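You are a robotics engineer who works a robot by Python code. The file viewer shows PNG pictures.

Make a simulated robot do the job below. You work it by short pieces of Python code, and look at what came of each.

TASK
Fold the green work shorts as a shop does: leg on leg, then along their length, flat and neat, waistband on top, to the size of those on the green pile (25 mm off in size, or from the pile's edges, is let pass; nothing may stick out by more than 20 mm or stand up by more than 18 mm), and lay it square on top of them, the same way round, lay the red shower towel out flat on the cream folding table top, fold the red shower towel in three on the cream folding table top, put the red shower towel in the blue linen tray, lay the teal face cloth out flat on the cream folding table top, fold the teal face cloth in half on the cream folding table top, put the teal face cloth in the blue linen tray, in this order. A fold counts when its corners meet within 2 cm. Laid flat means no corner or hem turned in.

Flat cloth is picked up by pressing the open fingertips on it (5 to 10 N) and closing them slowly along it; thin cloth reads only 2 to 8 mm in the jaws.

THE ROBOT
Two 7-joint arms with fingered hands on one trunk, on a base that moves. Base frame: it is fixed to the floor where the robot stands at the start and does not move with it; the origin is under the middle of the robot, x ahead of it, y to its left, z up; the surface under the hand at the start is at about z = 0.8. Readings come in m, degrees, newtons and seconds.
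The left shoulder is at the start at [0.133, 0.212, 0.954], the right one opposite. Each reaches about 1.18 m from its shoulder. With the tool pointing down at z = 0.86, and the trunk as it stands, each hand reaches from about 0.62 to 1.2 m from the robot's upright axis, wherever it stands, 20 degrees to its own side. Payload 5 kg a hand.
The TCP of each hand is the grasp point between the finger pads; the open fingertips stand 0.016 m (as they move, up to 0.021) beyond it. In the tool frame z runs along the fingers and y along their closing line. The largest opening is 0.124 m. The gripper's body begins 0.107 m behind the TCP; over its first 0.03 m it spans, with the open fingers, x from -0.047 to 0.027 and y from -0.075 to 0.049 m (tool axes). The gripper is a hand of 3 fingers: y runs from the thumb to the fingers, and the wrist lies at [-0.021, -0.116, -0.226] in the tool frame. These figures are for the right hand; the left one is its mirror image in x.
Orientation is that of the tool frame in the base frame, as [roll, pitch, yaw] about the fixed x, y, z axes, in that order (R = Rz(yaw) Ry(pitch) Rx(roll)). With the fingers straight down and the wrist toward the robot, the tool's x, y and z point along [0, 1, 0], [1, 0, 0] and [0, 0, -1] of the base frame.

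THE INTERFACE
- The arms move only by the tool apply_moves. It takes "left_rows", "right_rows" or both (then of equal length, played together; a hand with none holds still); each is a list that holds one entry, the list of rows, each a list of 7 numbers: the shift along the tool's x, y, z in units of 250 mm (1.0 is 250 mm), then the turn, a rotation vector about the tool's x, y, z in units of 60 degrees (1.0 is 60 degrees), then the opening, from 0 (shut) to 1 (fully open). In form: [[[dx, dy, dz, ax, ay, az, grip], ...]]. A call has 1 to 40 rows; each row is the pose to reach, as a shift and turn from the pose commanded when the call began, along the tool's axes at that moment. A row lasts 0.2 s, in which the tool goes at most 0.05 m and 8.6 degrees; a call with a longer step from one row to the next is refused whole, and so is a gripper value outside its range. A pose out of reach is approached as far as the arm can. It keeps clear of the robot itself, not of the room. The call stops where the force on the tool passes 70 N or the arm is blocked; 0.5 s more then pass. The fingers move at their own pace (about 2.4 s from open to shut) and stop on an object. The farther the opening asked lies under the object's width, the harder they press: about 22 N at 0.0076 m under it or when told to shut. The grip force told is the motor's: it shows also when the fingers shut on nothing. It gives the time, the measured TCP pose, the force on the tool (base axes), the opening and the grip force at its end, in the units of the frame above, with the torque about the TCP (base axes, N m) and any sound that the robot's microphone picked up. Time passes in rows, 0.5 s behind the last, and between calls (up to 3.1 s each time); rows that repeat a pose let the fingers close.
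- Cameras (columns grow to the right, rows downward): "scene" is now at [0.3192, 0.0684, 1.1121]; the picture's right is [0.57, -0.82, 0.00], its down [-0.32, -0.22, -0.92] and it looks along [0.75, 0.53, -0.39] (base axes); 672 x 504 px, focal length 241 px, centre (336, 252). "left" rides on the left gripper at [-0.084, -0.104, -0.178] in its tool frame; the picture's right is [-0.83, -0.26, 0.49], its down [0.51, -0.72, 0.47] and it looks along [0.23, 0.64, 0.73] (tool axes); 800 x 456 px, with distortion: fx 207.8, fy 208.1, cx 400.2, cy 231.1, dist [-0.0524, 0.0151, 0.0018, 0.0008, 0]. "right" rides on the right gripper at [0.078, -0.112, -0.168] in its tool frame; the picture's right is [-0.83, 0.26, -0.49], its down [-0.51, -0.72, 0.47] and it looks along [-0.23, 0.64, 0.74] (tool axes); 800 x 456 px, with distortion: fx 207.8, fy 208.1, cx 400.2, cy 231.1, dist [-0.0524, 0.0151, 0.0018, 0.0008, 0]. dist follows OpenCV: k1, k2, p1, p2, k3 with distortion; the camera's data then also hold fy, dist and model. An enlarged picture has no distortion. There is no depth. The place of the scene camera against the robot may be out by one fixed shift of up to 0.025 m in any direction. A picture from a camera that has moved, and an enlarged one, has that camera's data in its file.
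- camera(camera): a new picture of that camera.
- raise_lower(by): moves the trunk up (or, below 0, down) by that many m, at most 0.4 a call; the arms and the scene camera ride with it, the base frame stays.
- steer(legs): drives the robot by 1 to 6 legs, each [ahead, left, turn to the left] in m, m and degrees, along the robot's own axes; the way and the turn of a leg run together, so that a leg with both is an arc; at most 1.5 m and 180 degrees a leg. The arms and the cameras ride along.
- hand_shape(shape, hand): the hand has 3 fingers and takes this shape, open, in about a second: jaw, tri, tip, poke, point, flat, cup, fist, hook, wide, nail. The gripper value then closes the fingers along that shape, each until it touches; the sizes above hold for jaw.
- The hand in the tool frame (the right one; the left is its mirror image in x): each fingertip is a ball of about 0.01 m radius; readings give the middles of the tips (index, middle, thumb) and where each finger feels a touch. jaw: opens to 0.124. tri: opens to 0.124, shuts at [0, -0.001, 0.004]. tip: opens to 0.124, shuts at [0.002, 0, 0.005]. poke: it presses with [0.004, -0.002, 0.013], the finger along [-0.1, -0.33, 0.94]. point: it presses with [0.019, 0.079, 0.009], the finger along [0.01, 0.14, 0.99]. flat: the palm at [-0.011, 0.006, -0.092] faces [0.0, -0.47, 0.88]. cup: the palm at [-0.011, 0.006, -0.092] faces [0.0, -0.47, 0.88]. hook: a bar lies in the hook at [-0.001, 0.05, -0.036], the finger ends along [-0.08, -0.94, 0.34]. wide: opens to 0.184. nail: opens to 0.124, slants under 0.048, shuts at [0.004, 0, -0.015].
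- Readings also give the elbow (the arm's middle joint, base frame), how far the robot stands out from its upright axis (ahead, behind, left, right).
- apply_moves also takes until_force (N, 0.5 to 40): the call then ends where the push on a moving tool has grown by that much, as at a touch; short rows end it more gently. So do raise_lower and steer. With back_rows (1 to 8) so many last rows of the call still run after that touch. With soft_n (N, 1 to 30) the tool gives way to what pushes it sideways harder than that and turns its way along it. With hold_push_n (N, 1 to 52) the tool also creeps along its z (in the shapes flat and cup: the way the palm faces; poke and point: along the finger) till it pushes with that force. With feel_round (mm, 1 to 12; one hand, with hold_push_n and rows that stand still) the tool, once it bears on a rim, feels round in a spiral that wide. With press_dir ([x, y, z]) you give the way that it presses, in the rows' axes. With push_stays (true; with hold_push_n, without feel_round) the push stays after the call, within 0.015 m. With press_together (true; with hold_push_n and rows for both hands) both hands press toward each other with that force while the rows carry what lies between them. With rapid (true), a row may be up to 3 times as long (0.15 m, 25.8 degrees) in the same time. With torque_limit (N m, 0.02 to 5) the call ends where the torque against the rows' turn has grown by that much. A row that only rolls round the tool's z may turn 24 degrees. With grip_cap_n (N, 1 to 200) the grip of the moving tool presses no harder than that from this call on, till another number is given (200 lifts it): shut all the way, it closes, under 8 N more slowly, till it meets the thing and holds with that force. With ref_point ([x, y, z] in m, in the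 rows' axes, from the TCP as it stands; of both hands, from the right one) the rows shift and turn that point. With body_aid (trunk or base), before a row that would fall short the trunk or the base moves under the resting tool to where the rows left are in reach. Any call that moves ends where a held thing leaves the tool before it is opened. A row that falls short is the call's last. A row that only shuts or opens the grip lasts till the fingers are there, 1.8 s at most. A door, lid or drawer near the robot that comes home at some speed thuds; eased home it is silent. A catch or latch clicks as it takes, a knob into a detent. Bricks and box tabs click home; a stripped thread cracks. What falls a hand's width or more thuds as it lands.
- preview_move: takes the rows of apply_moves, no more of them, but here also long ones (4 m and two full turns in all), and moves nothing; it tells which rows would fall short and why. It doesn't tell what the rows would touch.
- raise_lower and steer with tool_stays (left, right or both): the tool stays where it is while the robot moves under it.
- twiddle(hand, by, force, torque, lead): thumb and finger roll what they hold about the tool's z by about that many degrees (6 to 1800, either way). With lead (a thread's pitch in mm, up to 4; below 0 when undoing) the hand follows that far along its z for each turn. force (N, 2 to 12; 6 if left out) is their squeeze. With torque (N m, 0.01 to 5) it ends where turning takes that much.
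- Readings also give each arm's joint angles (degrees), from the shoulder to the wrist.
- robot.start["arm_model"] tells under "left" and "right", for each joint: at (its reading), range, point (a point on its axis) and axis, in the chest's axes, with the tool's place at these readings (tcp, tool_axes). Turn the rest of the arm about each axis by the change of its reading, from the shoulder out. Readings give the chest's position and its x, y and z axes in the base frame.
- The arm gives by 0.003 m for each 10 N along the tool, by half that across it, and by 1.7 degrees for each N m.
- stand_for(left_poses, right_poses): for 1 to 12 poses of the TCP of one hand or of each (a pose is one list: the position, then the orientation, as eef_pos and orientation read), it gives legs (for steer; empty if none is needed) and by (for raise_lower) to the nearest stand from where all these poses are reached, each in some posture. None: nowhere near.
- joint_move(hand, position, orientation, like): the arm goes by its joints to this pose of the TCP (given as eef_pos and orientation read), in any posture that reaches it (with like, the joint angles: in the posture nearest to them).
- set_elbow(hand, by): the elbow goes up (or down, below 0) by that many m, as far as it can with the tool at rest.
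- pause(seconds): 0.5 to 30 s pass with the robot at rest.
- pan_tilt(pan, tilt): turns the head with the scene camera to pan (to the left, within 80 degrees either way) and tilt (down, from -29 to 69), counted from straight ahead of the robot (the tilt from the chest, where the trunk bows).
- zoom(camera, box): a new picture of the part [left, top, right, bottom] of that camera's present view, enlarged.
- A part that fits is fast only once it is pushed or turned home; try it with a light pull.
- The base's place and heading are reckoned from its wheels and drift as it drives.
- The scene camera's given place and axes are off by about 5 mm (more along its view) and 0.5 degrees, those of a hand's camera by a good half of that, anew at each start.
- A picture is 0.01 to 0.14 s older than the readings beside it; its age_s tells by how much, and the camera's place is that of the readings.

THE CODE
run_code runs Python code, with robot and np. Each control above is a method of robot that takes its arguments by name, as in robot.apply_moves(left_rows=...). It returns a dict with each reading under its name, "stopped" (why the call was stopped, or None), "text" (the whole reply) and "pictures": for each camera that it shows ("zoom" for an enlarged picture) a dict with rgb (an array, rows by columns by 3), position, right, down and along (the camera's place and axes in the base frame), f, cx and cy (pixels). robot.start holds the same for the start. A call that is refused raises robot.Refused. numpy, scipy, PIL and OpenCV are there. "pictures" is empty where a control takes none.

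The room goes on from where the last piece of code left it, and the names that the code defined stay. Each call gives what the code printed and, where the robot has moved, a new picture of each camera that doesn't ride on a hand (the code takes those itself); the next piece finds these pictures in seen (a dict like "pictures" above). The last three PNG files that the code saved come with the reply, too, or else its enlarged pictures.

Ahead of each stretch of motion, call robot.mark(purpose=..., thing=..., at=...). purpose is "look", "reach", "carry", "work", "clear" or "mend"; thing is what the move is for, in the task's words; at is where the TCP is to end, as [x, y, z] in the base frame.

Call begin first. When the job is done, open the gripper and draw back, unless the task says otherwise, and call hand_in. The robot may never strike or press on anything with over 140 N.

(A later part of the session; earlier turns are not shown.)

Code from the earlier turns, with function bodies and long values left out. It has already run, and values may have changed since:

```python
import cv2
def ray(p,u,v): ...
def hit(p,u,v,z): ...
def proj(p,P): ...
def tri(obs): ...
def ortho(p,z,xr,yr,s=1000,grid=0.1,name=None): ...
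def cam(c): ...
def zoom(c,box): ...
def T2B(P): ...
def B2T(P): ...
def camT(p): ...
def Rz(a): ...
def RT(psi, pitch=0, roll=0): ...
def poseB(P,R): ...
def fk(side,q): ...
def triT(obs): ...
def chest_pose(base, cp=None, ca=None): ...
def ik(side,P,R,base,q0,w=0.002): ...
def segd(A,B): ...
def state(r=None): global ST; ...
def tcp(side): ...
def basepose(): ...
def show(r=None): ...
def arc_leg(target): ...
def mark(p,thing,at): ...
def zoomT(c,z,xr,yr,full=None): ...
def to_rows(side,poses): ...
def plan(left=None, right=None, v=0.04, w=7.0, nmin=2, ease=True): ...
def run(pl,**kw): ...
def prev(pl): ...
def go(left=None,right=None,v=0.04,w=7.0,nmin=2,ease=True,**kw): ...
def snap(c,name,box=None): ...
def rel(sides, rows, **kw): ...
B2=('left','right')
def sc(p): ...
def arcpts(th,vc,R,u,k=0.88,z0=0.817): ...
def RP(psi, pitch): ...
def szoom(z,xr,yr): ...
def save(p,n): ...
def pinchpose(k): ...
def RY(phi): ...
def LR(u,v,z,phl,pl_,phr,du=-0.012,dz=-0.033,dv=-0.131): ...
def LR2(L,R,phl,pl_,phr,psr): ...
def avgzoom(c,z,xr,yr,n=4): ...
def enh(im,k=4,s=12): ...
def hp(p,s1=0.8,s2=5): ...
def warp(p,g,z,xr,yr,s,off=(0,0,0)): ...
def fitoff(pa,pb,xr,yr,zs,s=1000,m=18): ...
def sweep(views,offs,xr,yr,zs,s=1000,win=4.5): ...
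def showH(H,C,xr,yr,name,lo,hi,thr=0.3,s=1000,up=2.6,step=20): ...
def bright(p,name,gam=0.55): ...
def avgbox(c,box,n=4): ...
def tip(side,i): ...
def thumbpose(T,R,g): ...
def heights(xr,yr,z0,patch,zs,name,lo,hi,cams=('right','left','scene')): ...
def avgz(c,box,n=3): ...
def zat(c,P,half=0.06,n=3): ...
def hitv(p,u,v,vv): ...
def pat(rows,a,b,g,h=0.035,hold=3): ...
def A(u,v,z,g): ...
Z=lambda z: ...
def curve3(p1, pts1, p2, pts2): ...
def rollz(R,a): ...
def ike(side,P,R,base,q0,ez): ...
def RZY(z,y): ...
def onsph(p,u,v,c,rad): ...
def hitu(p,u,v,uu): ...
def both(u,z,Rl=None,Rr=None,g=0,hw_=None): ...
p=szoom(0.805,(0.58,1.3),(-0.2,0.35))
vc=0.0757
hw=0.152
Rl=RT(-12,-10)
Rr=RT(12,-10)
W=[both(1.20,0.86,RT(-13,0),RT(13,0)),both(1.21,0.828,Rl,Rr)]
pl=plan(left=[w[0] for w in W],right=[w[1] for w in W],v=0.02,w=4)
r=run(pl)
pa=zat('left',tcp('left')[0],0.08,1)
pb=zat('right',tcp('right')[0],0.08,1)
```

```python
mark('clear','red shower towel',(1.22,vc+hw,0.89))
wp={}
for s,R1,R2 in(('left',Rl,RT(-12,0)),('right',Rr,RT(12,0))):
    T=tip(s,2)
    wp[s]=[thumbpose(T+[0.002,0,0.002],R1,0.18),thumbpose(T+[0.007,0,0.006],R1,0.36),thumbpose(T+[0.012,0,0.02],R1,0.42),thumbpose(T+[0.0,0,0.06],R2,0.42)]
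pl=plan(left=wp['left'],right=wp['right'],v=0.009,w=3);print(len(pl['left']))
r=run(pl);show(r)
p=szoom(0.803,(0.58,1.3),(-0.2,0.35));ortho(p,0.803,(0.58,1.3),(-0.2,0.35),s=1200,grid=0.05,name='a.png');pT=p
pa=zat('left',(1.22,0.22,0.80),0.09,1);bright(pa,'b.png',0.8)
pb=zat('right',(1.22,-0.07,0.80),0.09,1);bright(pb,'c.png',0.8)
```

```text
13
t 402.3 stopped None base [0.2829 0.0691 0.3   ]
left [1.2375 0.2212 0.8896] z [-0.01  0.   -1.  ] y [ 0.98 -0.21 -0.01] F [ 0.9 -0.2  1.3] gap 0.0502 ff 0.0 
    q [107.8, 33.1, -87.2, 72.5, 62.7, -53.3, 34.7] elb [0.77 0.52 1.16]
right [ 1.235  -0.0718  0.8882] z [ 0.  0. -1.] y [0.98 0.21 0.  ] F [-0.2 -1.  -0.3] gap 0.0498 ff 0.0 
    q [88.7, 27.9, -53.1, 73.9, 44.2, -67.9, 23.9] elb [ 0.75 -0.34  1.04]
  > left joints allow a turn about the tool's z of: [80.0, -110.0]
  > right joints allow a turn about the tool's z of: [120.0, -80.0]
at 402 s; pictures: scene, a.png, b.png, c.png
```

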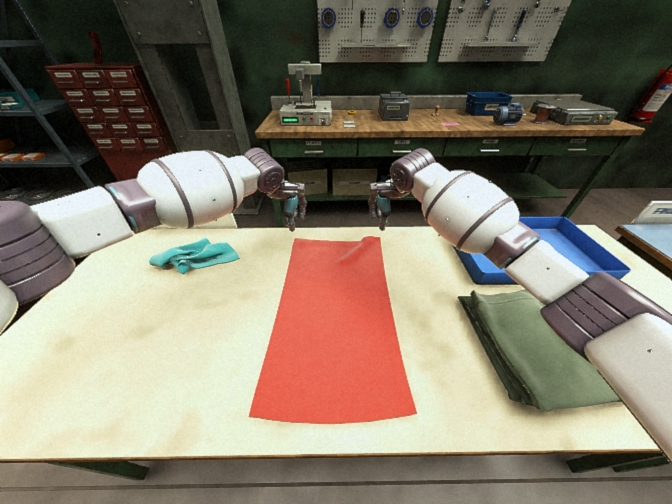

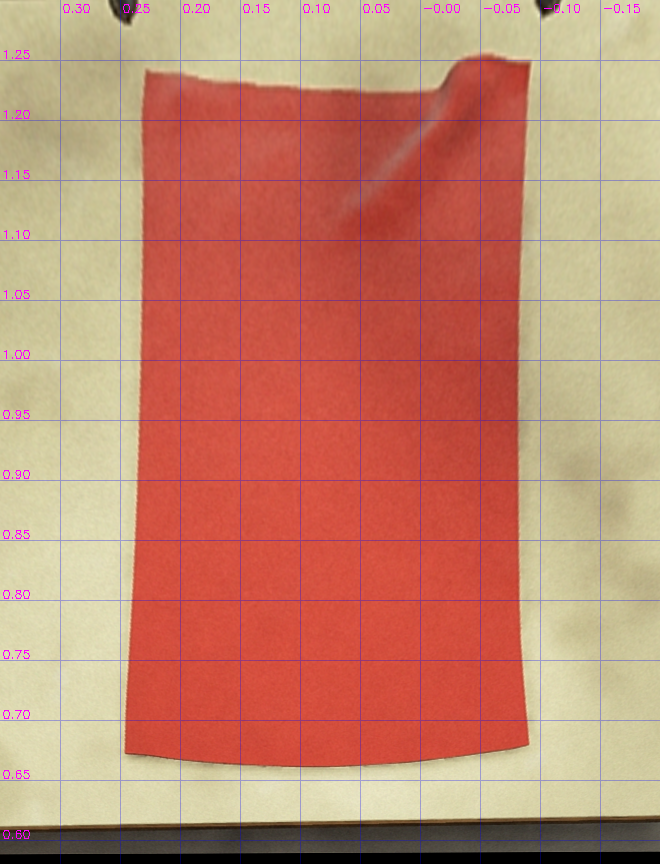

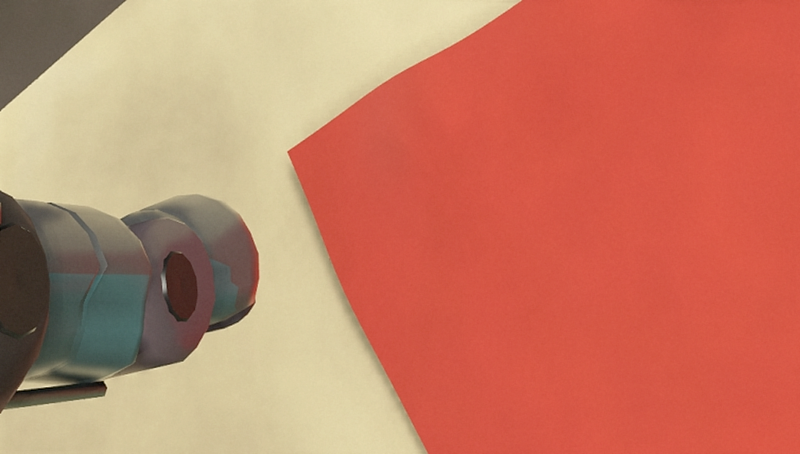

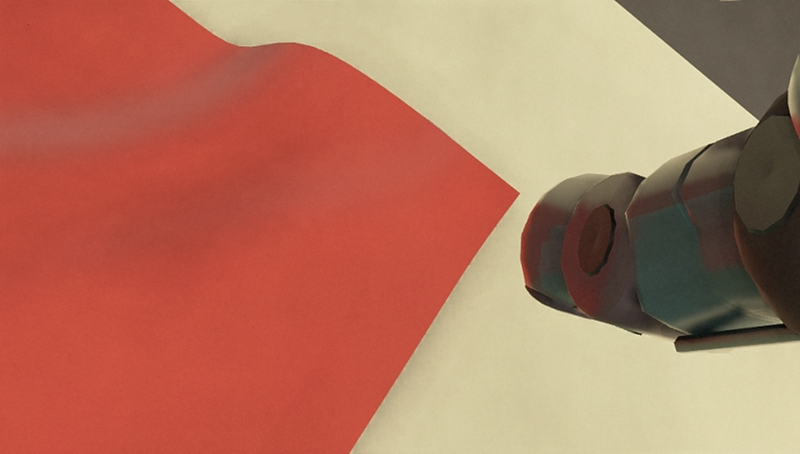

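```python
print(hit(pb,519,193,0.805),hit(pa,288,152,0.805))
mark('work','red shower towel',(1.24,-0.085,0.82))
R=RT(12,10);g=0.35
T=np.array([1.21,-0.066,0.822])
r=go(right=[thumbpose(T+[0,0,0.025],R,g),thumbpose(T,R,g)],v=0.025);show(r)
r=rel(['right'],[((0,0,-0.003*i),g) for i in range(1,6)],until_force=1.5);show(r);print(tip('right',2))
rows=[((-0.001,-0.004,0),g),((-0.002,-0.009,0),g),((-0.003,-0.014,0),g),((-0.003,-0.016,0.006),g),((-0.002,-0.016,0.025),g),((-0.002,-0.012,0.05),g),((-0.002,-0.01,0.06),g)]
r=rel(['right'],rows);show(r)
p=szoom(0.803,(0.58,1.3),(-0.2,0.35));ortho(p,0.803,(0.58,1.3),(-0.2,0.35),s=1200,grid=0.05,name='a.png');pT=p
pb=zat('right',(1.2,-0.05,0.80),0.12,1);bright(pb,'c.png',0.8)
```

```text
[ 1.242 -0.089  0.805] [1.2484 0.2344 0.805 ]
t 403.6 stopped None base [0.2829 0.0691 0.3   ]
left [1.2376 0.2212 0.8893] z [-0.01  0.   -1.  ] y [ 0.98 -0.21 -0.01] F [ 0.9 -0.1  1.1] gap 0.0502 ff 0.0 
    q [107.6, 33.1, -87.3, 72.4, 62.8, -53.2, 34.6] elb [0.77 0.52 1.16]
right [ 1.2394 -0.0598  0.8304] z [ 0.17  0.03 -0.99] y [0.96 0.2  0.17] F [-0.2 -1.   0. ] gap 0.044 ff 0.0 
    q [81.9, 29.0, -53.8, 77.0, 34.6, -55.1, 29.6] elb [ 0.72 -0.35  1.  ]
  > right joints allow a turn about the tool's z of: [130.0, -90.0]
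t 405.1 stopped stopped in row 5 (right hand): the force on the tool changed by as much as was asked; the commanded pose now lies on the row's line, as far along as the tool got base [0.283 0.069 0.3  ]
left [1.2376 0.2211 0.8893] z [-0.01  0.   -1.  ] y [ 0.98 -0.21 -0.01] F [ 1.  -0.2  1.2] gap 0.0502 ff 0.1 
    q [107.6, 33.1, -87.3, 72.4, 62.8, -53.2, 34.6] elb [0.77 0.52 1.16]
right [ 1.2403 -0.0602  0.8219] z [ 0.17  0.03 -0.99] y [0.96 0.2  0.17] F [-0.2  0.2  0.9] gap 0.0442 ff 0.1 
    q [81.5, 28.7, -53.8, 76.3, 34.4, -54.4, 29.4] elb [ 0.72 -0.34  0.99]
  > right joints allow a turn about the tool's z of: [130.0, -90.0]
  > stopped in row 5 (right hand): the force on the tool changed by as much as was asked; the commanded pose now lies on the row's line, as far along as the tool got
[ 1.2092 -0.0663  0.8128]
t 406.9 stopped None base [0.2829 0.069  0.3   ]
left [1.2376 0.2211 0.8893] z [-0.01  0.   -1.  ] y [ 0.98 -0.21 -0.01] F [ 0.9 -0.1  1.1] gap 0.0502 ff 0.0 
    q [107.6, 33.1, -87.3, 72.4, 62.8, -53.2, 34.6] elb [0.77 0.52 1.16]
right [ 1.2375 -0.0695  0.8817] z [ 0.17  0.03 -0.99] y [0.96 0.2  0.17] F [-0.2 -0.  -0.3] gap 0.0433 ff 0.1 
    q [83.9, 30.4, -51.8, 80.0, 36.8, -59.5, 28.4] elb [ 0.72 -0.36  1.01]
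  > right joints allow a turn about the tool's z of: [140.0, -100.0]
at 407 s; pictures: scene, a.png, c.png
```

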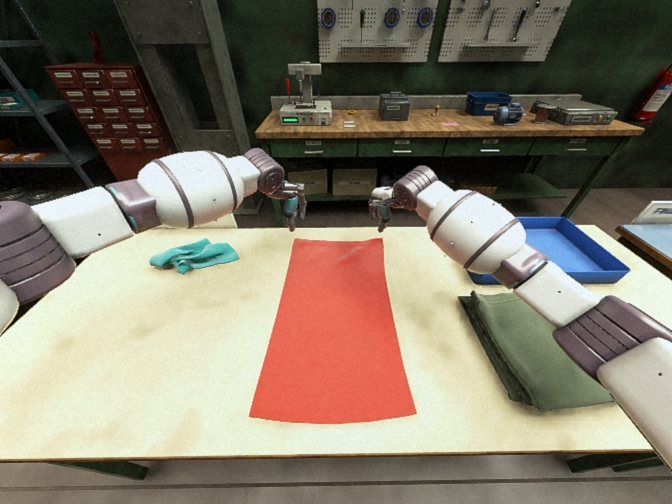

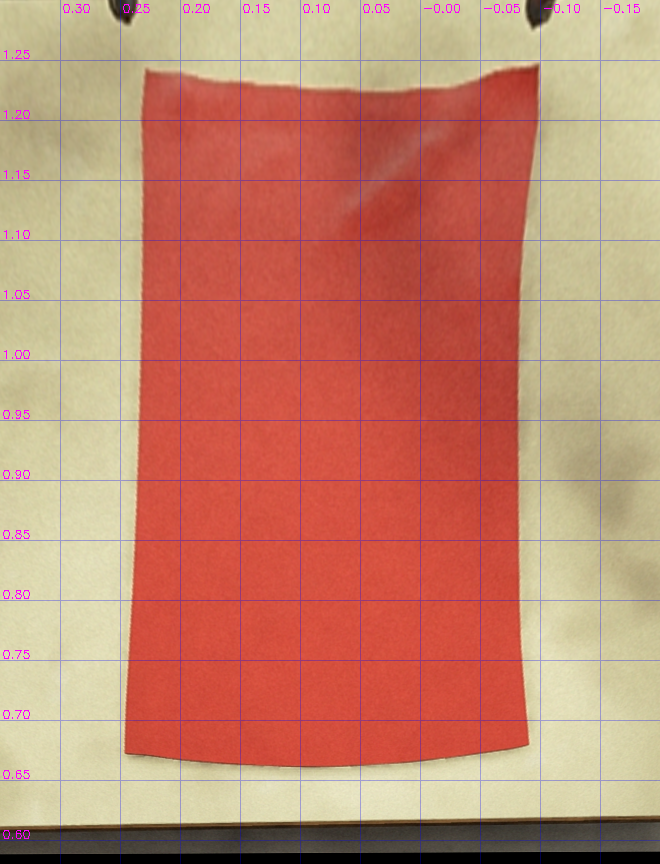

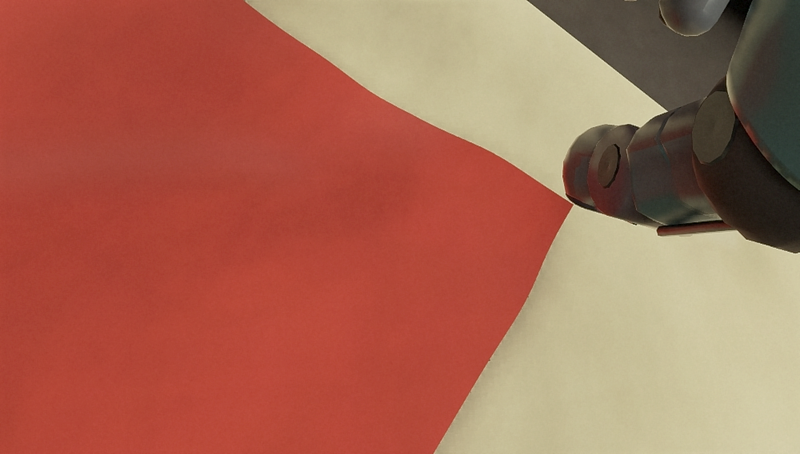

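```python
def redmask(im):
    im=im.astype(float);return (im[...,0]>1.6*im[...,1])&(im[...,0]>60)
def outline(p,z,xr,yr,maskf,s=2000):
    im=ortho(p,z,xr,yr,s=s,grid=0);m=maskf(im).astype(np.uint8)
    m=cv2.morphologyEx(m,cv2.MORPH_OPEN,np.ones((3,3),np.uint8))
    c=max(cv2.findContours(m,cv2.RETR_EXTERNAL,cv2.CHAIN_APPROX_NONE)[0],key=cv2.contourArea)[:,0]
    return np.stack([xr[1]-c[:,1]/s,yr[1]-c[:,0]/s],1)
def corners(c,rot=0):
    out={}
    for n,d in dict(FL=(1,1),FR=(1,-1),NL=(-1,1),NR=(-1,-1)).items(): out[n]=c[np.argmax(c@np.array(d))].round(4)
    return out
c=outline(pT,0.804,(0.58,1.3),(-0.2,0.35),redmask);print(corners(c))
for u in(0.75,0.865,0.95,1.05,1.15): s=c[abs(c[:,0]-u)<0.002];print(u,s[:,1].max().round(4),s[:,1].min().round(4))
pa=zat('left',(1.22,0.22,0.80),0.09,1);pb=zat('right',(1.22,-0.07,0.80),0.09,1)
cl=outline(pa,0.804,(1.15,1.28),(0.15,0.28),redmask);cr=outline(pb,0.804,(1.15,1.28),(-0.13,-0.02),redmask)
print(corners(cl),corners(cr))
for cc,vs in((cl,(0.22,0.21,0.2,0.19)),(cr,(-0.085,-0.075,-0.065,-0.055))): print([(v,cc[abs(cc[:,1]-v)<0.001][:,0].max().round(4)) for v in vs])
ortho(pa,0.804,(1.15,1.28),(0.15,0.28),s=4000,grid=0.02,name='a.png');ortho(pb,0.804,(1.15,1.28),(-0.13,0.0),s=4000,grid=0.02,name='b.png')
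```

```text
{'FL': array([1.2395, 0.2275]), 'FR': array([ 1.243 , -0.0975]), 'NL': array([0.6725, 0.2455]), 'NR': array([ 0.6795, -0.089 ])}
0.75 0.2425 -0.084
0.865 0.2365 -0.081
0.95 0.234 -0.081
1.05 0.231 -0.082
1.15 0.23 -0.0905
{'FL': array([1.249, 0.234]), 'FR': array([1.229 , 0.1515]), 'NL': array([1.178, 0.236]), 'NR': array([1.1505, 0.166 ])} {'FL': array([ 1.2255, -0.02  ]), 'FR': array([ 1.239, -0.096]), 'NL': array([ 1.1505, -0.02  ]), 'NR': array([ 1.177, -0.09 ])}
[(0.22, np.float64(1.248)), (0.21, np.float64(1.2475)), (0.2, np.float64(1.2465)), (0.19, np.float64(1.2445))]
[(-0.085, np.float64(1.238)), (-0.075, np.float64(1.237)), (-0.065, np.float64(1.236)), (-0.055, np.float64(1.234))]
at 407 s; pictures: a.png, b.png
```

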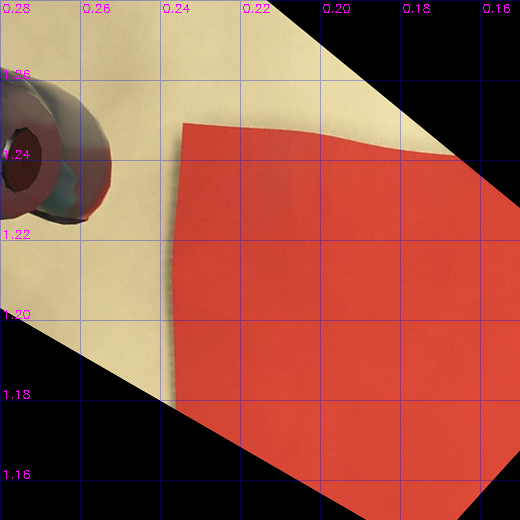

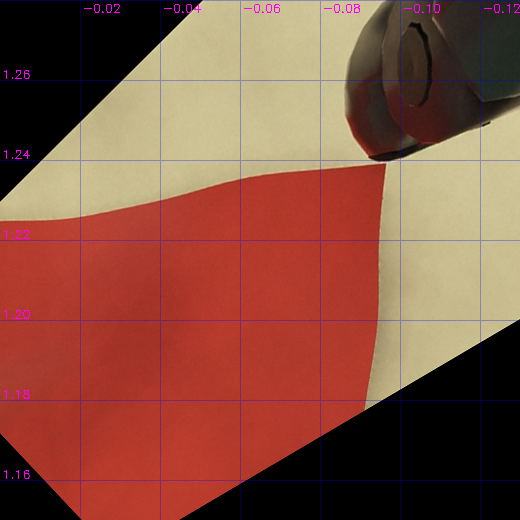

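```python
r=robot.pause(seconds=1.0);state(r)
g=0.28
Pl=np.array([1.231,0.2165,0.823]);Pr=np.array([1.2205,-0.077,0.823]);Rl=RT(-4,-1);Rr=RT(4,-1)
mark('reach','red shower towel',Pl)
r=go(left=[(Pl+[0,0,0.025],Rl,g),(Pl,Rl,g)],right=[(Pr+[0,0,0.025],Rr,g),(Pr,Rr,g)],v=0.025);show(r)
r=rel(B2,[((0,0,0),g)]*5,hold_push_n=5);show(r)
pa=zat('left',(1.23,0.215,0.81),0.06,1);bright(pa,'a.png',0.8)
pb=zat('right',(1.22,-0.077,0.81),0.06,1);bright(pb,'b.png',0.8)
```

```text
t 409.4 stopped None base [0.2829 0.069  0.3   ]
left [1.2312 0.2159 0.8233] z [-0.02  0.   -1.  ] y [ 1.   -0.07 -0.02] F [0.8 0.  1.3] gap 0.0324 ff 0.0 
    q [103.7, 31.3, -89.0, 71.6, 54.5, -53.0, 47.4] elb [0.77 0.5  1.13]
right [ 1.2204 -0.0769  0.8228] z [-0.02  0.   -1.  ] y [ 1.    0.07 -0.02] F [-0.  -0.3 -0.1] gap 0.0347 ff 0.1 
    q [83.9, 27.5, -53.6, 74.4, 37.1, -67.3, 33.4] elb [ 0.73 -0.33  1.01]
  > left joints allow a turn about the tool's z of: [80.0, -100.0]
  > right joints allow a turn about the tool's z of: [110.0, -90.0]
t 410.8 stopped None base [0.2829 0.069  0.3   ]
left [1.2307 0.2158 0.8198] z [-0.02 -0.   -1.  ] y [ 1.   -0.07 -0.02] F [ 1.2 -0.6  3.8] gap 0.033 ff 0.0 
    q [103.4, 31.1, -88.9, 71.2, 54.4, -52.7, 47.3] elb [0.77 0.5  1.13]
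right [ 1.22   -0.0778  0.8148] z [-0.02  0.   -1.  ] y [ 1.    0.07 -0.02] F [-0.1  0.1  3.7] gap 0.0348 ff 0.0 
    q [83.4, 27.3, -53.6, 73.8, 36.9, -66.5, 33.3] elb [ 0.73 -0.33  1.  ]
  > left_mean force: [1.07, 0.12, 1.95]
  > right_mean force: [0.09, -0.23, 1.21]
  > left joints allow a turn about the tool's z of: [80.0, -100.0]
  > right joints allow a turn about the tool's z of: [110.0, -90.0]
at 411 s; pictures: scene, a.png, b.png
```

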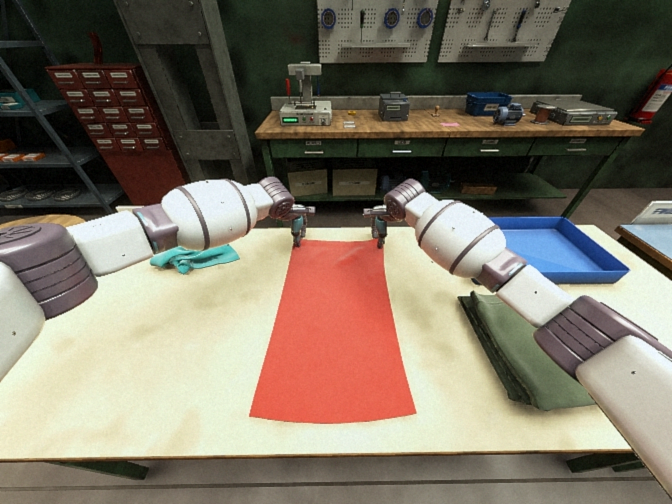

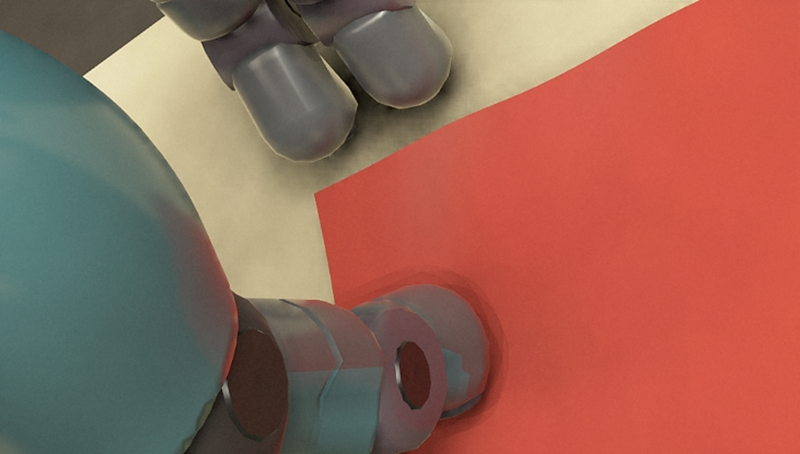

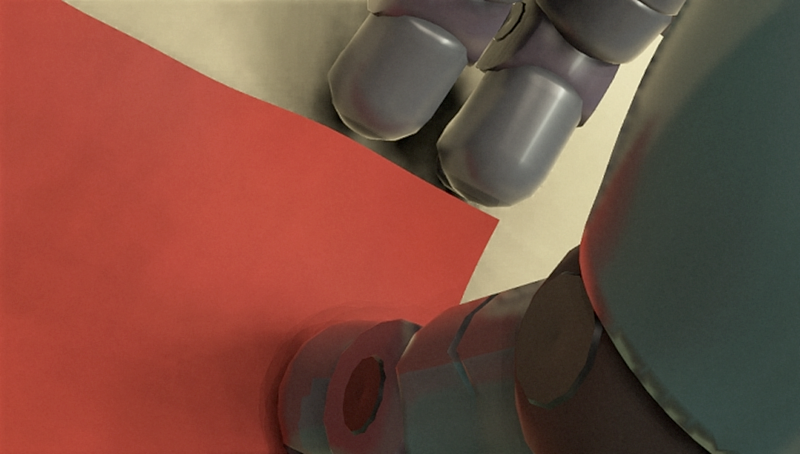

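```python
mark('work','red shower towel',tcp('left')[0]+[-0.012,0,0])
n=7
rows=[((-0.012*i/n,0,0),0.28*(1-i/n)) for i in range(1,n+1)]+[((-0.012,0,0),0.0)]*2
r=rel(B2,rows,hold_push_n=5);show(r)
pa=zat('left',tcp('left')[0],0.06,1);bright(pa,'a.png',0.8)
pb=zat('right',tcp('right')[0],0.06,1);bright(pb,'b.png',0.8)
```

```text
t 413.1 stopped None base [0.283  0.0691 0.3   ]
left [1.2189 0.2165 0.8184] z [-0.01 -0.   -1.  ] y [ 1.   -0.07 -0.01] F [ 1.7 -0.1  4.8] gap 0.0048 ff 22.1 
    q [103.0, 32.4, -88.8, 74.0, 53.0, -53.4, 49.0] elb [0.76 0.51 1.13]
right [ 1.21   -0.0764  0.8127] z [-0.01  0.   -1.  ] y [ 1.    0.07 -0.01] F [ 4.8 -0.3  6. ] gap 0.0102 ff 22.2 
    q [82.3, 28.2, -53.5, 76.3, 36.1, -66.9, 34.5] elb [ 0.72 -0.34  1.  ]
  > left_mean force: [0.7, 0.42, 4.22]
  > right_mean force: [4.17, 1.23, 5.85]
  > right_touch: [[0.0132, 0.0155, 0.0161], -, -]
  > left joints allow a turn about the tool's z of: [90.0, -110.0]
  > right joints allow a turn about the tool's z of: [110.0, -90.0]
at 413 s; pictures: scene, a.png, b.png
```

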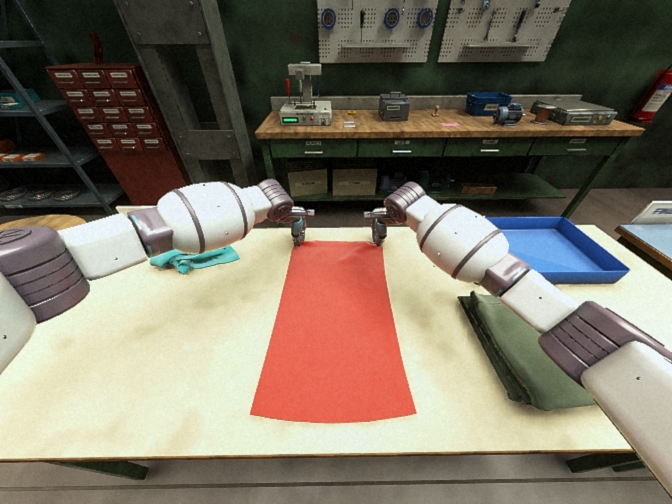

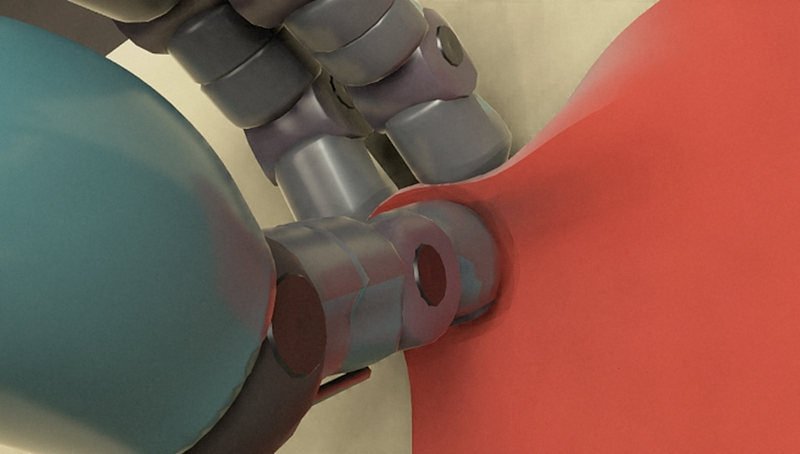

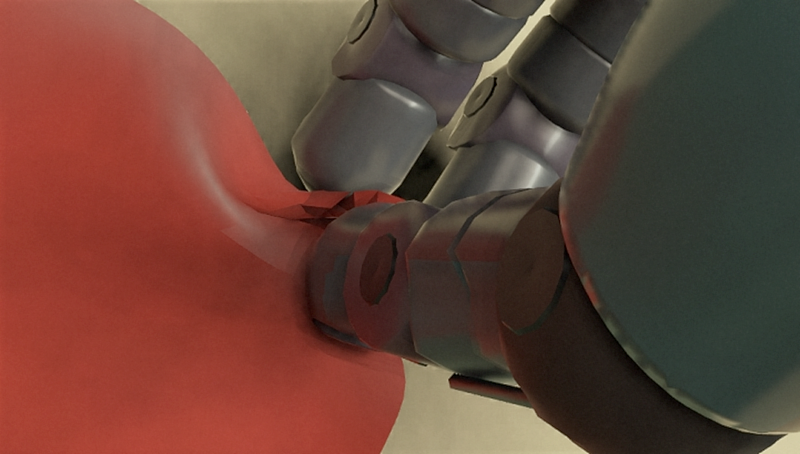

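```python
mark('work','red shower towel',(0.94,0.226,0.905))
Rl=RT(-8,8);Rr=RT(8,8)
r=go(left=[((1.21,0.218,0.855),RT(-5,2),0),((1.165,0.2225,0.912),Rl,0)],right=[((1.20,-0.074,0.852),RT(5,2),0),((1.155,-0.068,0.91),Rr,0)],v=0.02,w=4);show(r)
pa=zat('left',tcp('left')[0],0.08,1);bright(pa,'a.png',0.8)
pb=zat('right',tcp('right')[0],0.08,1);bright(pb,'b.png',0.8)
```

```text
t 415.5 stopped None base [0.2829 0.069  0.3   ]
left [1.165  0.2218 0.9102] z [ 0.13 -0.01 -0.99] y [ 0.98 -0.14  0.13] F [ 1.1 -0.5  0.6] gap 0.0019 ff 21.9 
    q [105.6, 42.8, -86.5, 94.2, 44.9, -56.1, 55.8] elb [0.72 0.58 1.15]
right [ 1.1542 -0.069   0.9066] z [ 0.13  0.01 -0.99] y [0.98 0.14 0.13] F [-0.2  0.1 -0.3] gap 0.0061 ff 21.5 
    q [81.1, 35.8, -51.3, 96.1, 34.0, -71.0, 39.0] elb [ 0.7  -0.4   1.01]
  > left joints allow a turn about the tool's z of: [190.0, -140.0]
  > right joints allow a turn about the tool's z of: [70.0, -190.0]
at 418 s; pictures: scene, a.png, b.png
```

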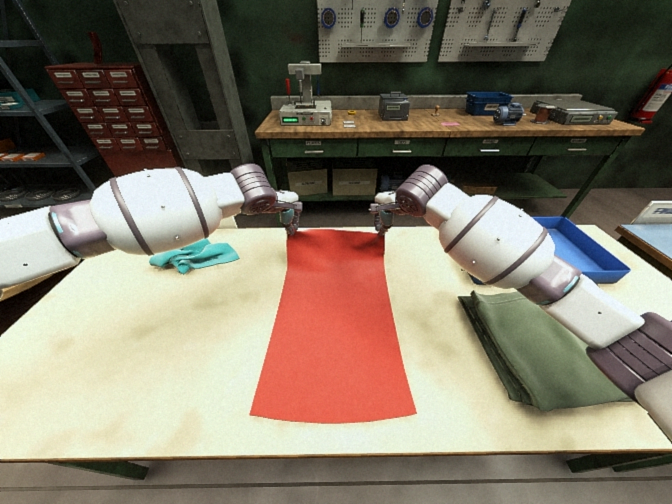

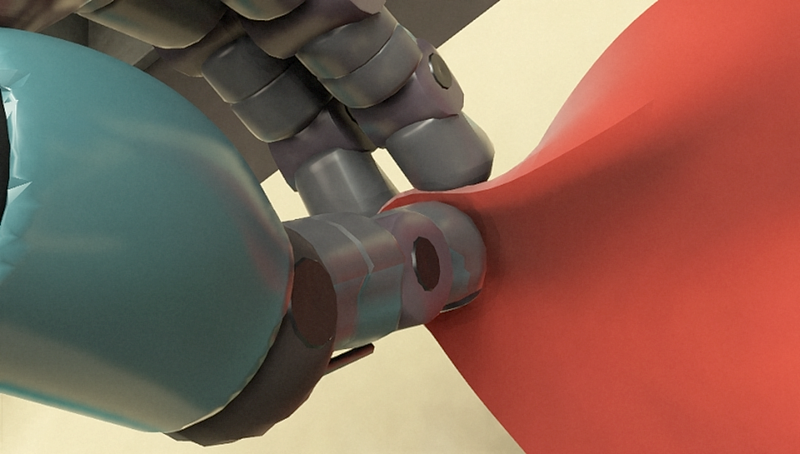

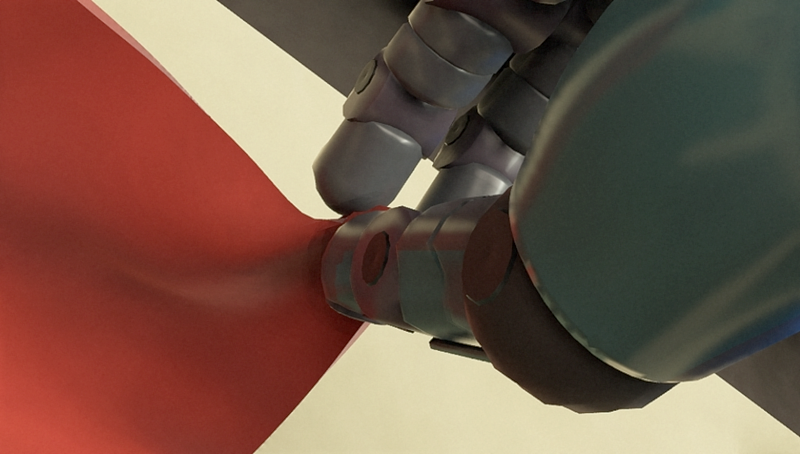

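```python
r=robot.steer(legs=[arc_leg((0.05,0.069,0.3))]);show(r)
p=szoom(0.803,(0.58,1.3),(-0.2,0.35));ortho(p,0.803,(0.58,1.3),(-0.2,0.35),s=1200,grid=0.05,name='c.png');pT=p
c=outline(pT,0.804,(0.58,1.3),(-0.2,0.35),redmask);print(corners(c))
pa=zat('left',tcp('left')[0]+[0,-0.04,-0.04],0.16,1);bright(pa,'a.png',0.8)
pb=zat('right',tcp('right')[0]+[0,0.04,-0.04],0.16,1);bright(pb,'b.png',0.8)
```

```text
t 424.2 stopped None base [0.0528 0.0699 0.3   ]
left [0.9334 0.2247 0.9098] z [ 0.13 -0.01 -0.99] y [ 0.98 -0.13  0.13] F [ 0.8 -0.2  0.4] gap 0.0019 ff 21.9 
    q [105.7, 42.8, -86.5, 94.1, 45.0, -56.1, 55.7] elb [0.49 0.58 1.16]
right [ 0.9226 -0.0662  0.9065] z [ 0.13  0.01 -0.99] y [0.98 0.14 0.13] F [-0.2 -0.   0.1] gap 0.006 ff 22.1 
    q [81.0, 35.9, -51.3, 96.3, 33.8, -70.9, 39.1] elb [ 0.46 -0.4   1.01]
{'FL': array([0.953, 0.236]), 'FR': array([ 0.9445, -0.078 ]), 'NL': array([0.6755, 0.2465]), 'NR': array([ 0.6805, -0.087 ])}
at 428 s; pictures: scene, c.png, a.png, b.png
```

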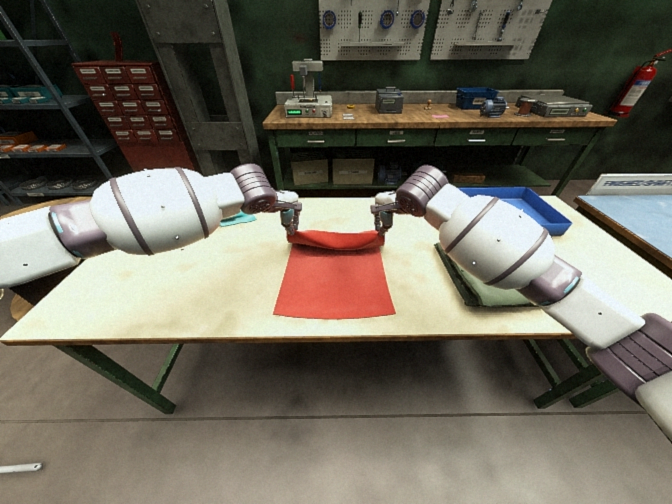

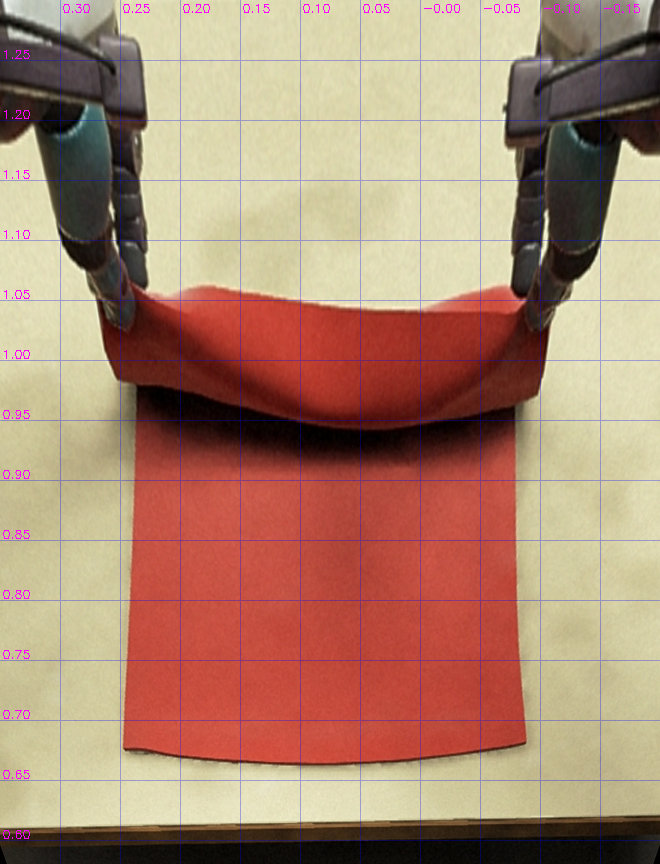

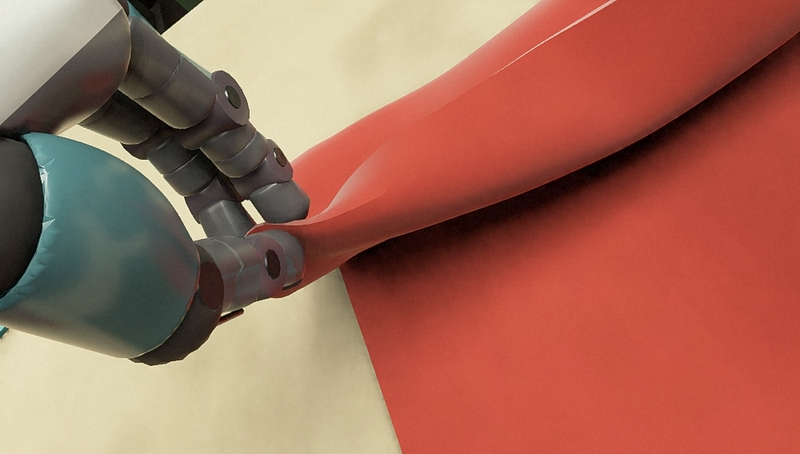

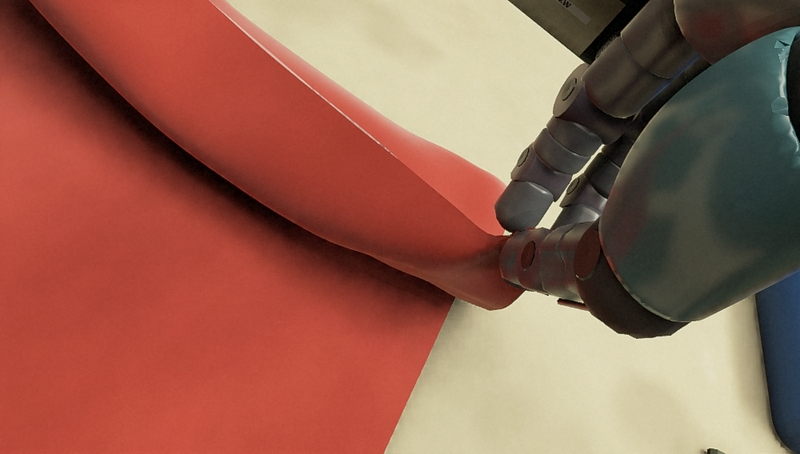

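```python
mark('work','red shower towel',(0.895,0.231,0.875))
r=go(left=[((0.915,0.230,0.905),RT(-4,14),0),((0.895,0.2315,0.88),RT(-2,20),0)],right=[((0.903,-0.070,0.903),RT(4,14),0),((0.885,-0.0705,0.877),RT(2,20),0)],v=0.012,w=3);show(r)
pa=zat('left',tcp('left')[0]+[0,-0.04,-0.03],0.14,1);bright(pa,'a.png',0.8)
pb=zat('right',tcp('right')[0]+[0,0.04,-0.03],0.14,1);bright(pb,'b.png',0.8)
pc=zat('scene',(0.92,0.08,0.85),0.2,1);bright(pc,'c.png',0.8)
```

```text
t 430.8 stopped None base [0.0527 0.0699 0.3   ]
left [0.8949 0.231  0.8804] z [ 0.34 -0.01 -0.94] y [ 0.94 -0.04  0.34] F [ 1.  -0.8  0.8] gap 0.0014 ff 22.1 
    q [97.5, 47.3, -85.7, 105.6, 18.7, -58.3, 76.0] elb [0.45 0.61 1.11]
right [ 0.8843 -0.0703  0.8777] z [ 0.34  0.01 -0.94] y [0.94 0.04 0.34] F [-0.4  0.7 -0.1] gap 0.005 ff 22.2 
    q [70.5, 39.2, -50.3, 107.3, 13.5, -66.7, 53.5] elb [ 0.41 -0.42  0.96]
  > left joints allow a turn about the tool's z of: [50.0, -120.0]
  > right joints allow a turn about the tool's z of: [120.0, -230.0]
at 435 s; pictures: scene, a.png, b.png, c.png
```

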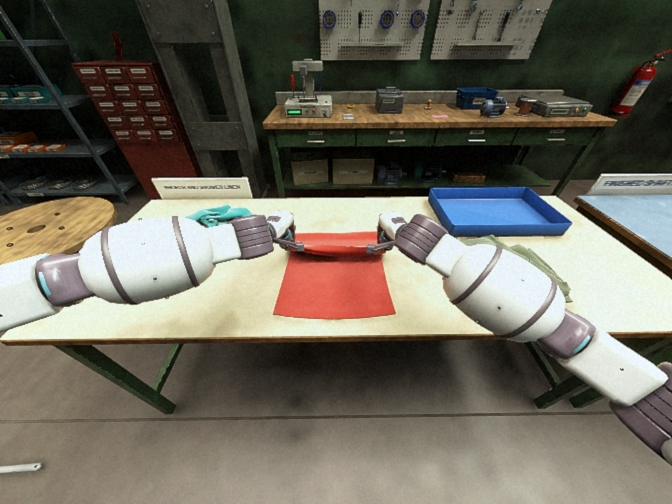

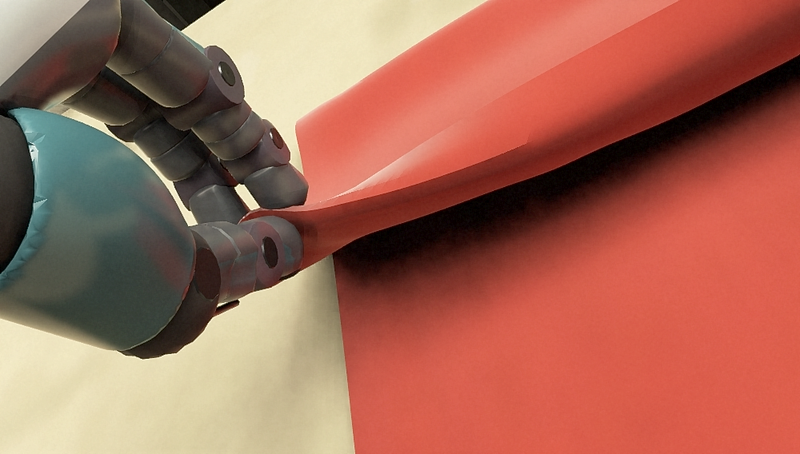

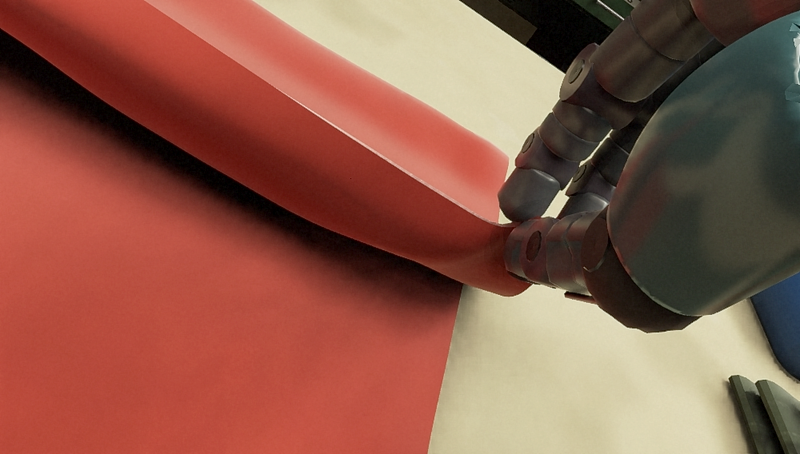

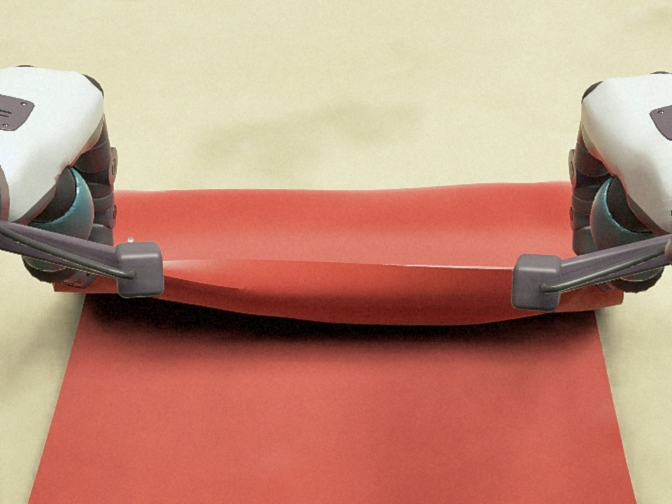

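```python
for z in(0.815,0.825,0.835): print(z,hit(pc,130,190,z).round(3),hit(pc,340,190,z).round(3),hit(pc,560,182,z).round(3),hit(pa,297,122,z).round(3),hit(pb,508,155,z).round(3))
print('hem',curve3(pc,[(300,262),(400,265),(480,267)],pb,[(150,0),(230,58),(300,103),(400,166),(480,215)]))
print('belly',curve3(pc,[(300,320),(400,324),(480,321)],pb,[(0,30),(100,100),(200,160),(330,230),(420,265)]))
```

```text
0.815 [1.026 0.219 0.815] [1.027 0.078 0.815] [ 1.036 -0.07   0.815] [1.038 0.248 0.815] [ 1.035 -0.083  0.815]
0.825 [1.013 0.217 0.825] [1.013 0.078 0.825] [ 1.023 -0.068  0.825] [1.022 0.242 0.825] [ 1.016 -0.078  0.825]
0.835 [1.    0.214 0.835] [1.    0.078 0.835] [ 1.01  -0.065  0.835] [1.007 0.236 0.835] [ 0.997 -0.073  0.835]
hem [array([0.935 , 0.101 , 0.8342]), array([0.8888, 0.0431, 0.8667]), array([ 0.8871, -0.0023,  0.8668])]
belly [array([0.9101, 0.102 , 0.8039]), array([0.9137, 0.0405, 0.7976]), array([ 0.881 , -0.0044,  0.8307])]
at 435 s; pictures: none, as the robot has not moved
```

```python
mark('work','red shower towel',(0.915,0.231,0.86))
def LR(u,z,pitch,vl=0.2305,vr=-0.069,psi=6,g=0): return ((u+0.008,vl,z+0.003),RT(-psi,pitch),g),((u-0.003,vr,z),RT(psi,pitch),g)
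W=[LR(0.925,0.915,30),LR(0.955,0.915,40),LR(0.925,0.875,45)]
pl=plan(left=[w[0] for w in W],right=[w[1] for w in W],v=0.014,w=4);prev(pl)
r=run(pl);show(r)
pa=zat('left',tcp('left')[0]+[0.03,-0.04,-0.03],0.14,1);bright(pa,'a.png',0.8)
pb=zat('right',tcp('right')[0]+[0.03,0.04,-0.03],0.14,1);bright(pb,'b.png',0.8)
pc=zat('scene',(0.92,0.08,0.85),0.2,1);bright(pc,'c.png',0.8)
```

```text
rows 12 every row is in reach
left fingertips at the last pose, as now bent (base frame): [[0.815, 0.523, 0.881], [0.806, 0.545, 0.88], [0.798, 0.528, 0.869]]
right fingertips at the last pose, as now bent (base frame): [[0.901, 0.255, 0.88], [0.908, 0.233, 0.88], [0.889, 0.241, 0.869]]
t 438.6 stopped None base [0.0527 0.0699 0.3   ]
left [0.9331 0.2307 0.8786] z [ 0.7  -0.07 -0.71] y [ 0.7  -0.08  0.71] F [ 1.2 -0.2  0.6] gap 0.0013 ff 22.0 
    q [83.2, 46.9, -78.3, 101.8, -23.1, -47.5, 94.7] elb [0.41 0.61 1.04]
right [ 0.9224 -0.0694  0.8747] z [ 0.7   0.08 -0.71] y [0.7  0.08 0.71] F [-0.7  0.2  0.1] gap 0.0048 ff 22.4 
    q [57.9, 36.4, -43.7, 103.5, -19.2, -41.5, 65.2] elb [ 0.35 -0.4   0.9 ]
  > left joints allow a turn about the tool's z of: [310.0, -200.0]
  > right joints allow a turn about the tool's z of: [190.0, -310.0]
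at 443 s; pictures: scene, a.png, b.png, c.png
```

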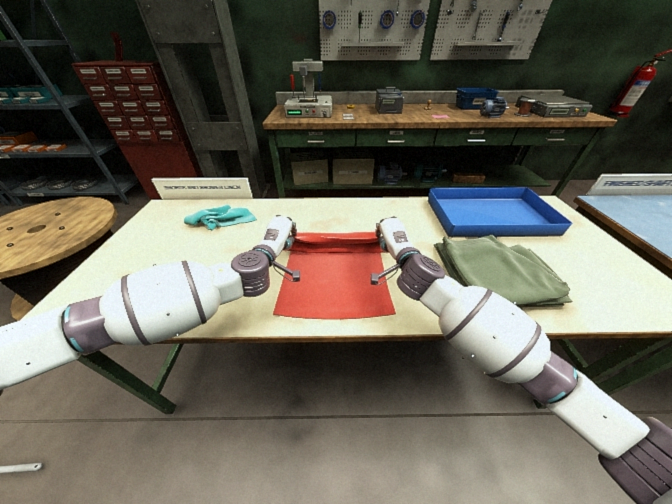

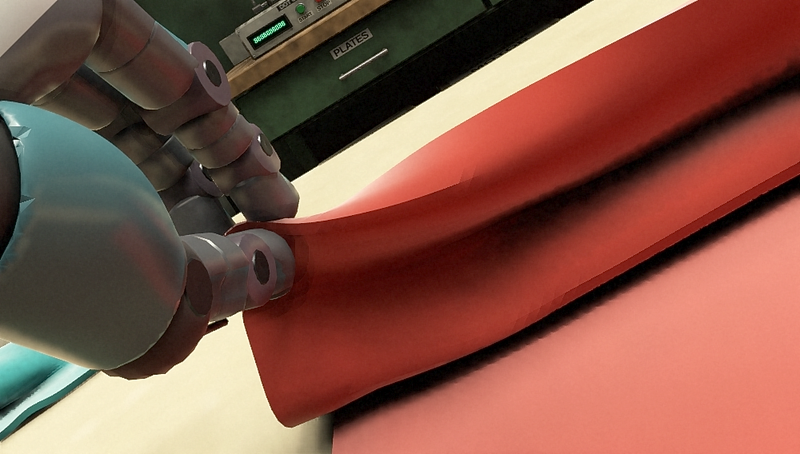

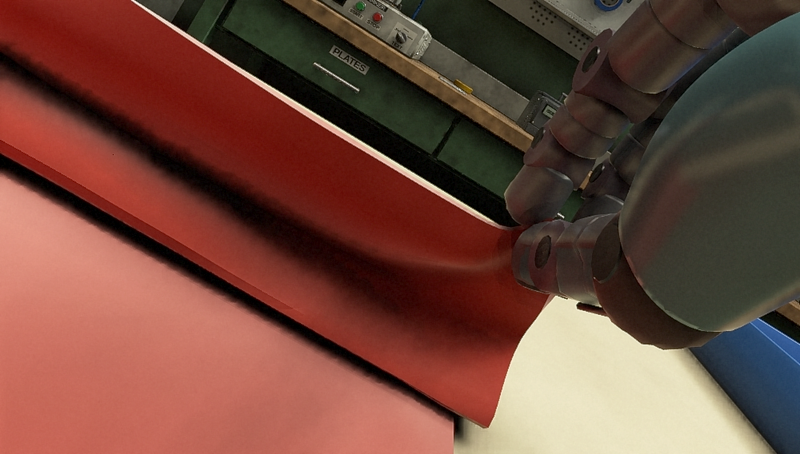

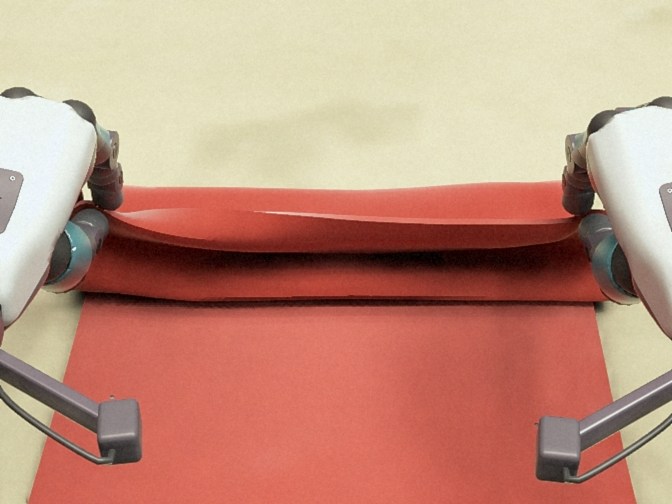

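```python
mark('mend','red shower towel',(0.975,0.231,0.925))
W=[LR(0.97,0.945,35),LR(1.05,0.958,25),LR(1.095,0.935,20)]
pl=plan(left=[w[0] for w in W],right=[w[1] for w in W],v=0.022,w=4);prev(pl)
r=run(pl);show(r)
pc=zat('scene',(0.98,0.08,0.85),0.2,1);bright(pc,'a.png',0.8)
W=[LR(1.04,0.952,30),LR(0.975,0.922,42)]
pl=plan(left=[w[0] for w in W],right=[w[1] for w in W],v=0.02,w=4)
r=run(pl);show(r)
pb=zat('right',tcp('right')[0]+[0.03,0.04,-0.05],0.14,1);bright(pb,'b.png',0.8)
pc=zat('scene',(0.98,0.08,0.85),0.2,1);bright(pc,'c.png',0.8)
```

```text
rows 12 every row is in reach
left fingertips at the last pose, as now bent (base frame): [[0.975, 0.58, 0.935], [0.967, 0.603, 0.935], [0.955, 0.585, 0.931]]
right fingertips at the last pose, as now bent (base frame): [[1.062, 0.312, 0.934], [1.069, 0.289, 0.934], [1.047, 0.296, 0.931]]
t 446.0 stopped None base [0.0527 0.0699 0.3   ]
left [1.1037 0.2312 0.9358] z [ 0.34 -0.04 -0.94] y [ 0.94 -0.09  0.34] F [ 1.  -0.5  0.7] gap 0.0012 ff 22.3 
    q [108.7, 30.8, -89.5, 66.8, 41.6, -38.2, 53.8] elb [0.55 0.5  1.16]
right [ 1.0924 -0.0696  0.9342] z [ 0.34  0.04 -0.94] y [0.94 0.09 0.34] F [-0.3  0.1 -0.1] gap 0.0048 ff 22.6 
    q [89.8, 26.2, -54.0, 69.8, 29.1, -50.8, 35.4] elb [ 0.53 -0.32  1.04]
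  > left joints allow a turn about the tool's z of: [20.0, -100.0]
  > right joints allow a turn about the tool's z of: [110.0, -80.0]
t 449.9 stopped None base [0.0527 0.0699 0.3   ]
left [0.9823 0.2303 0.9267] z [ 0.67 -0.07 -0.74] y [ 0.74 -0.08  0.67] F [ 1.1 -0.3  0.7] gap 0.0008 ff 22.3 
    q [90.2, 44.7, -78.1, 97.2, -10.1, -44.9, 86.6] elb [0.45 0.6  1.07]
right [ 0.9717 -0.0703  0.9218] z [ 0.67  0.07 -0.74] y [0.74 0.08 0.67] F [-0.6  0.3  0. ] gap 0.0049 ff 21.5 
    q [67.2, 35.5, -45.6, 99.0, -7.3, -44.0, 58.4] elb [ 0.4  -0.39  0.94]
  > left joints allow a turn about the tool's z of: [320.0, -150.0]
  > right joints allow a turn about the tool's z of: [190.0, -320.0]
at 453 s; pictures: scene, a.png, b.png, c.png
```

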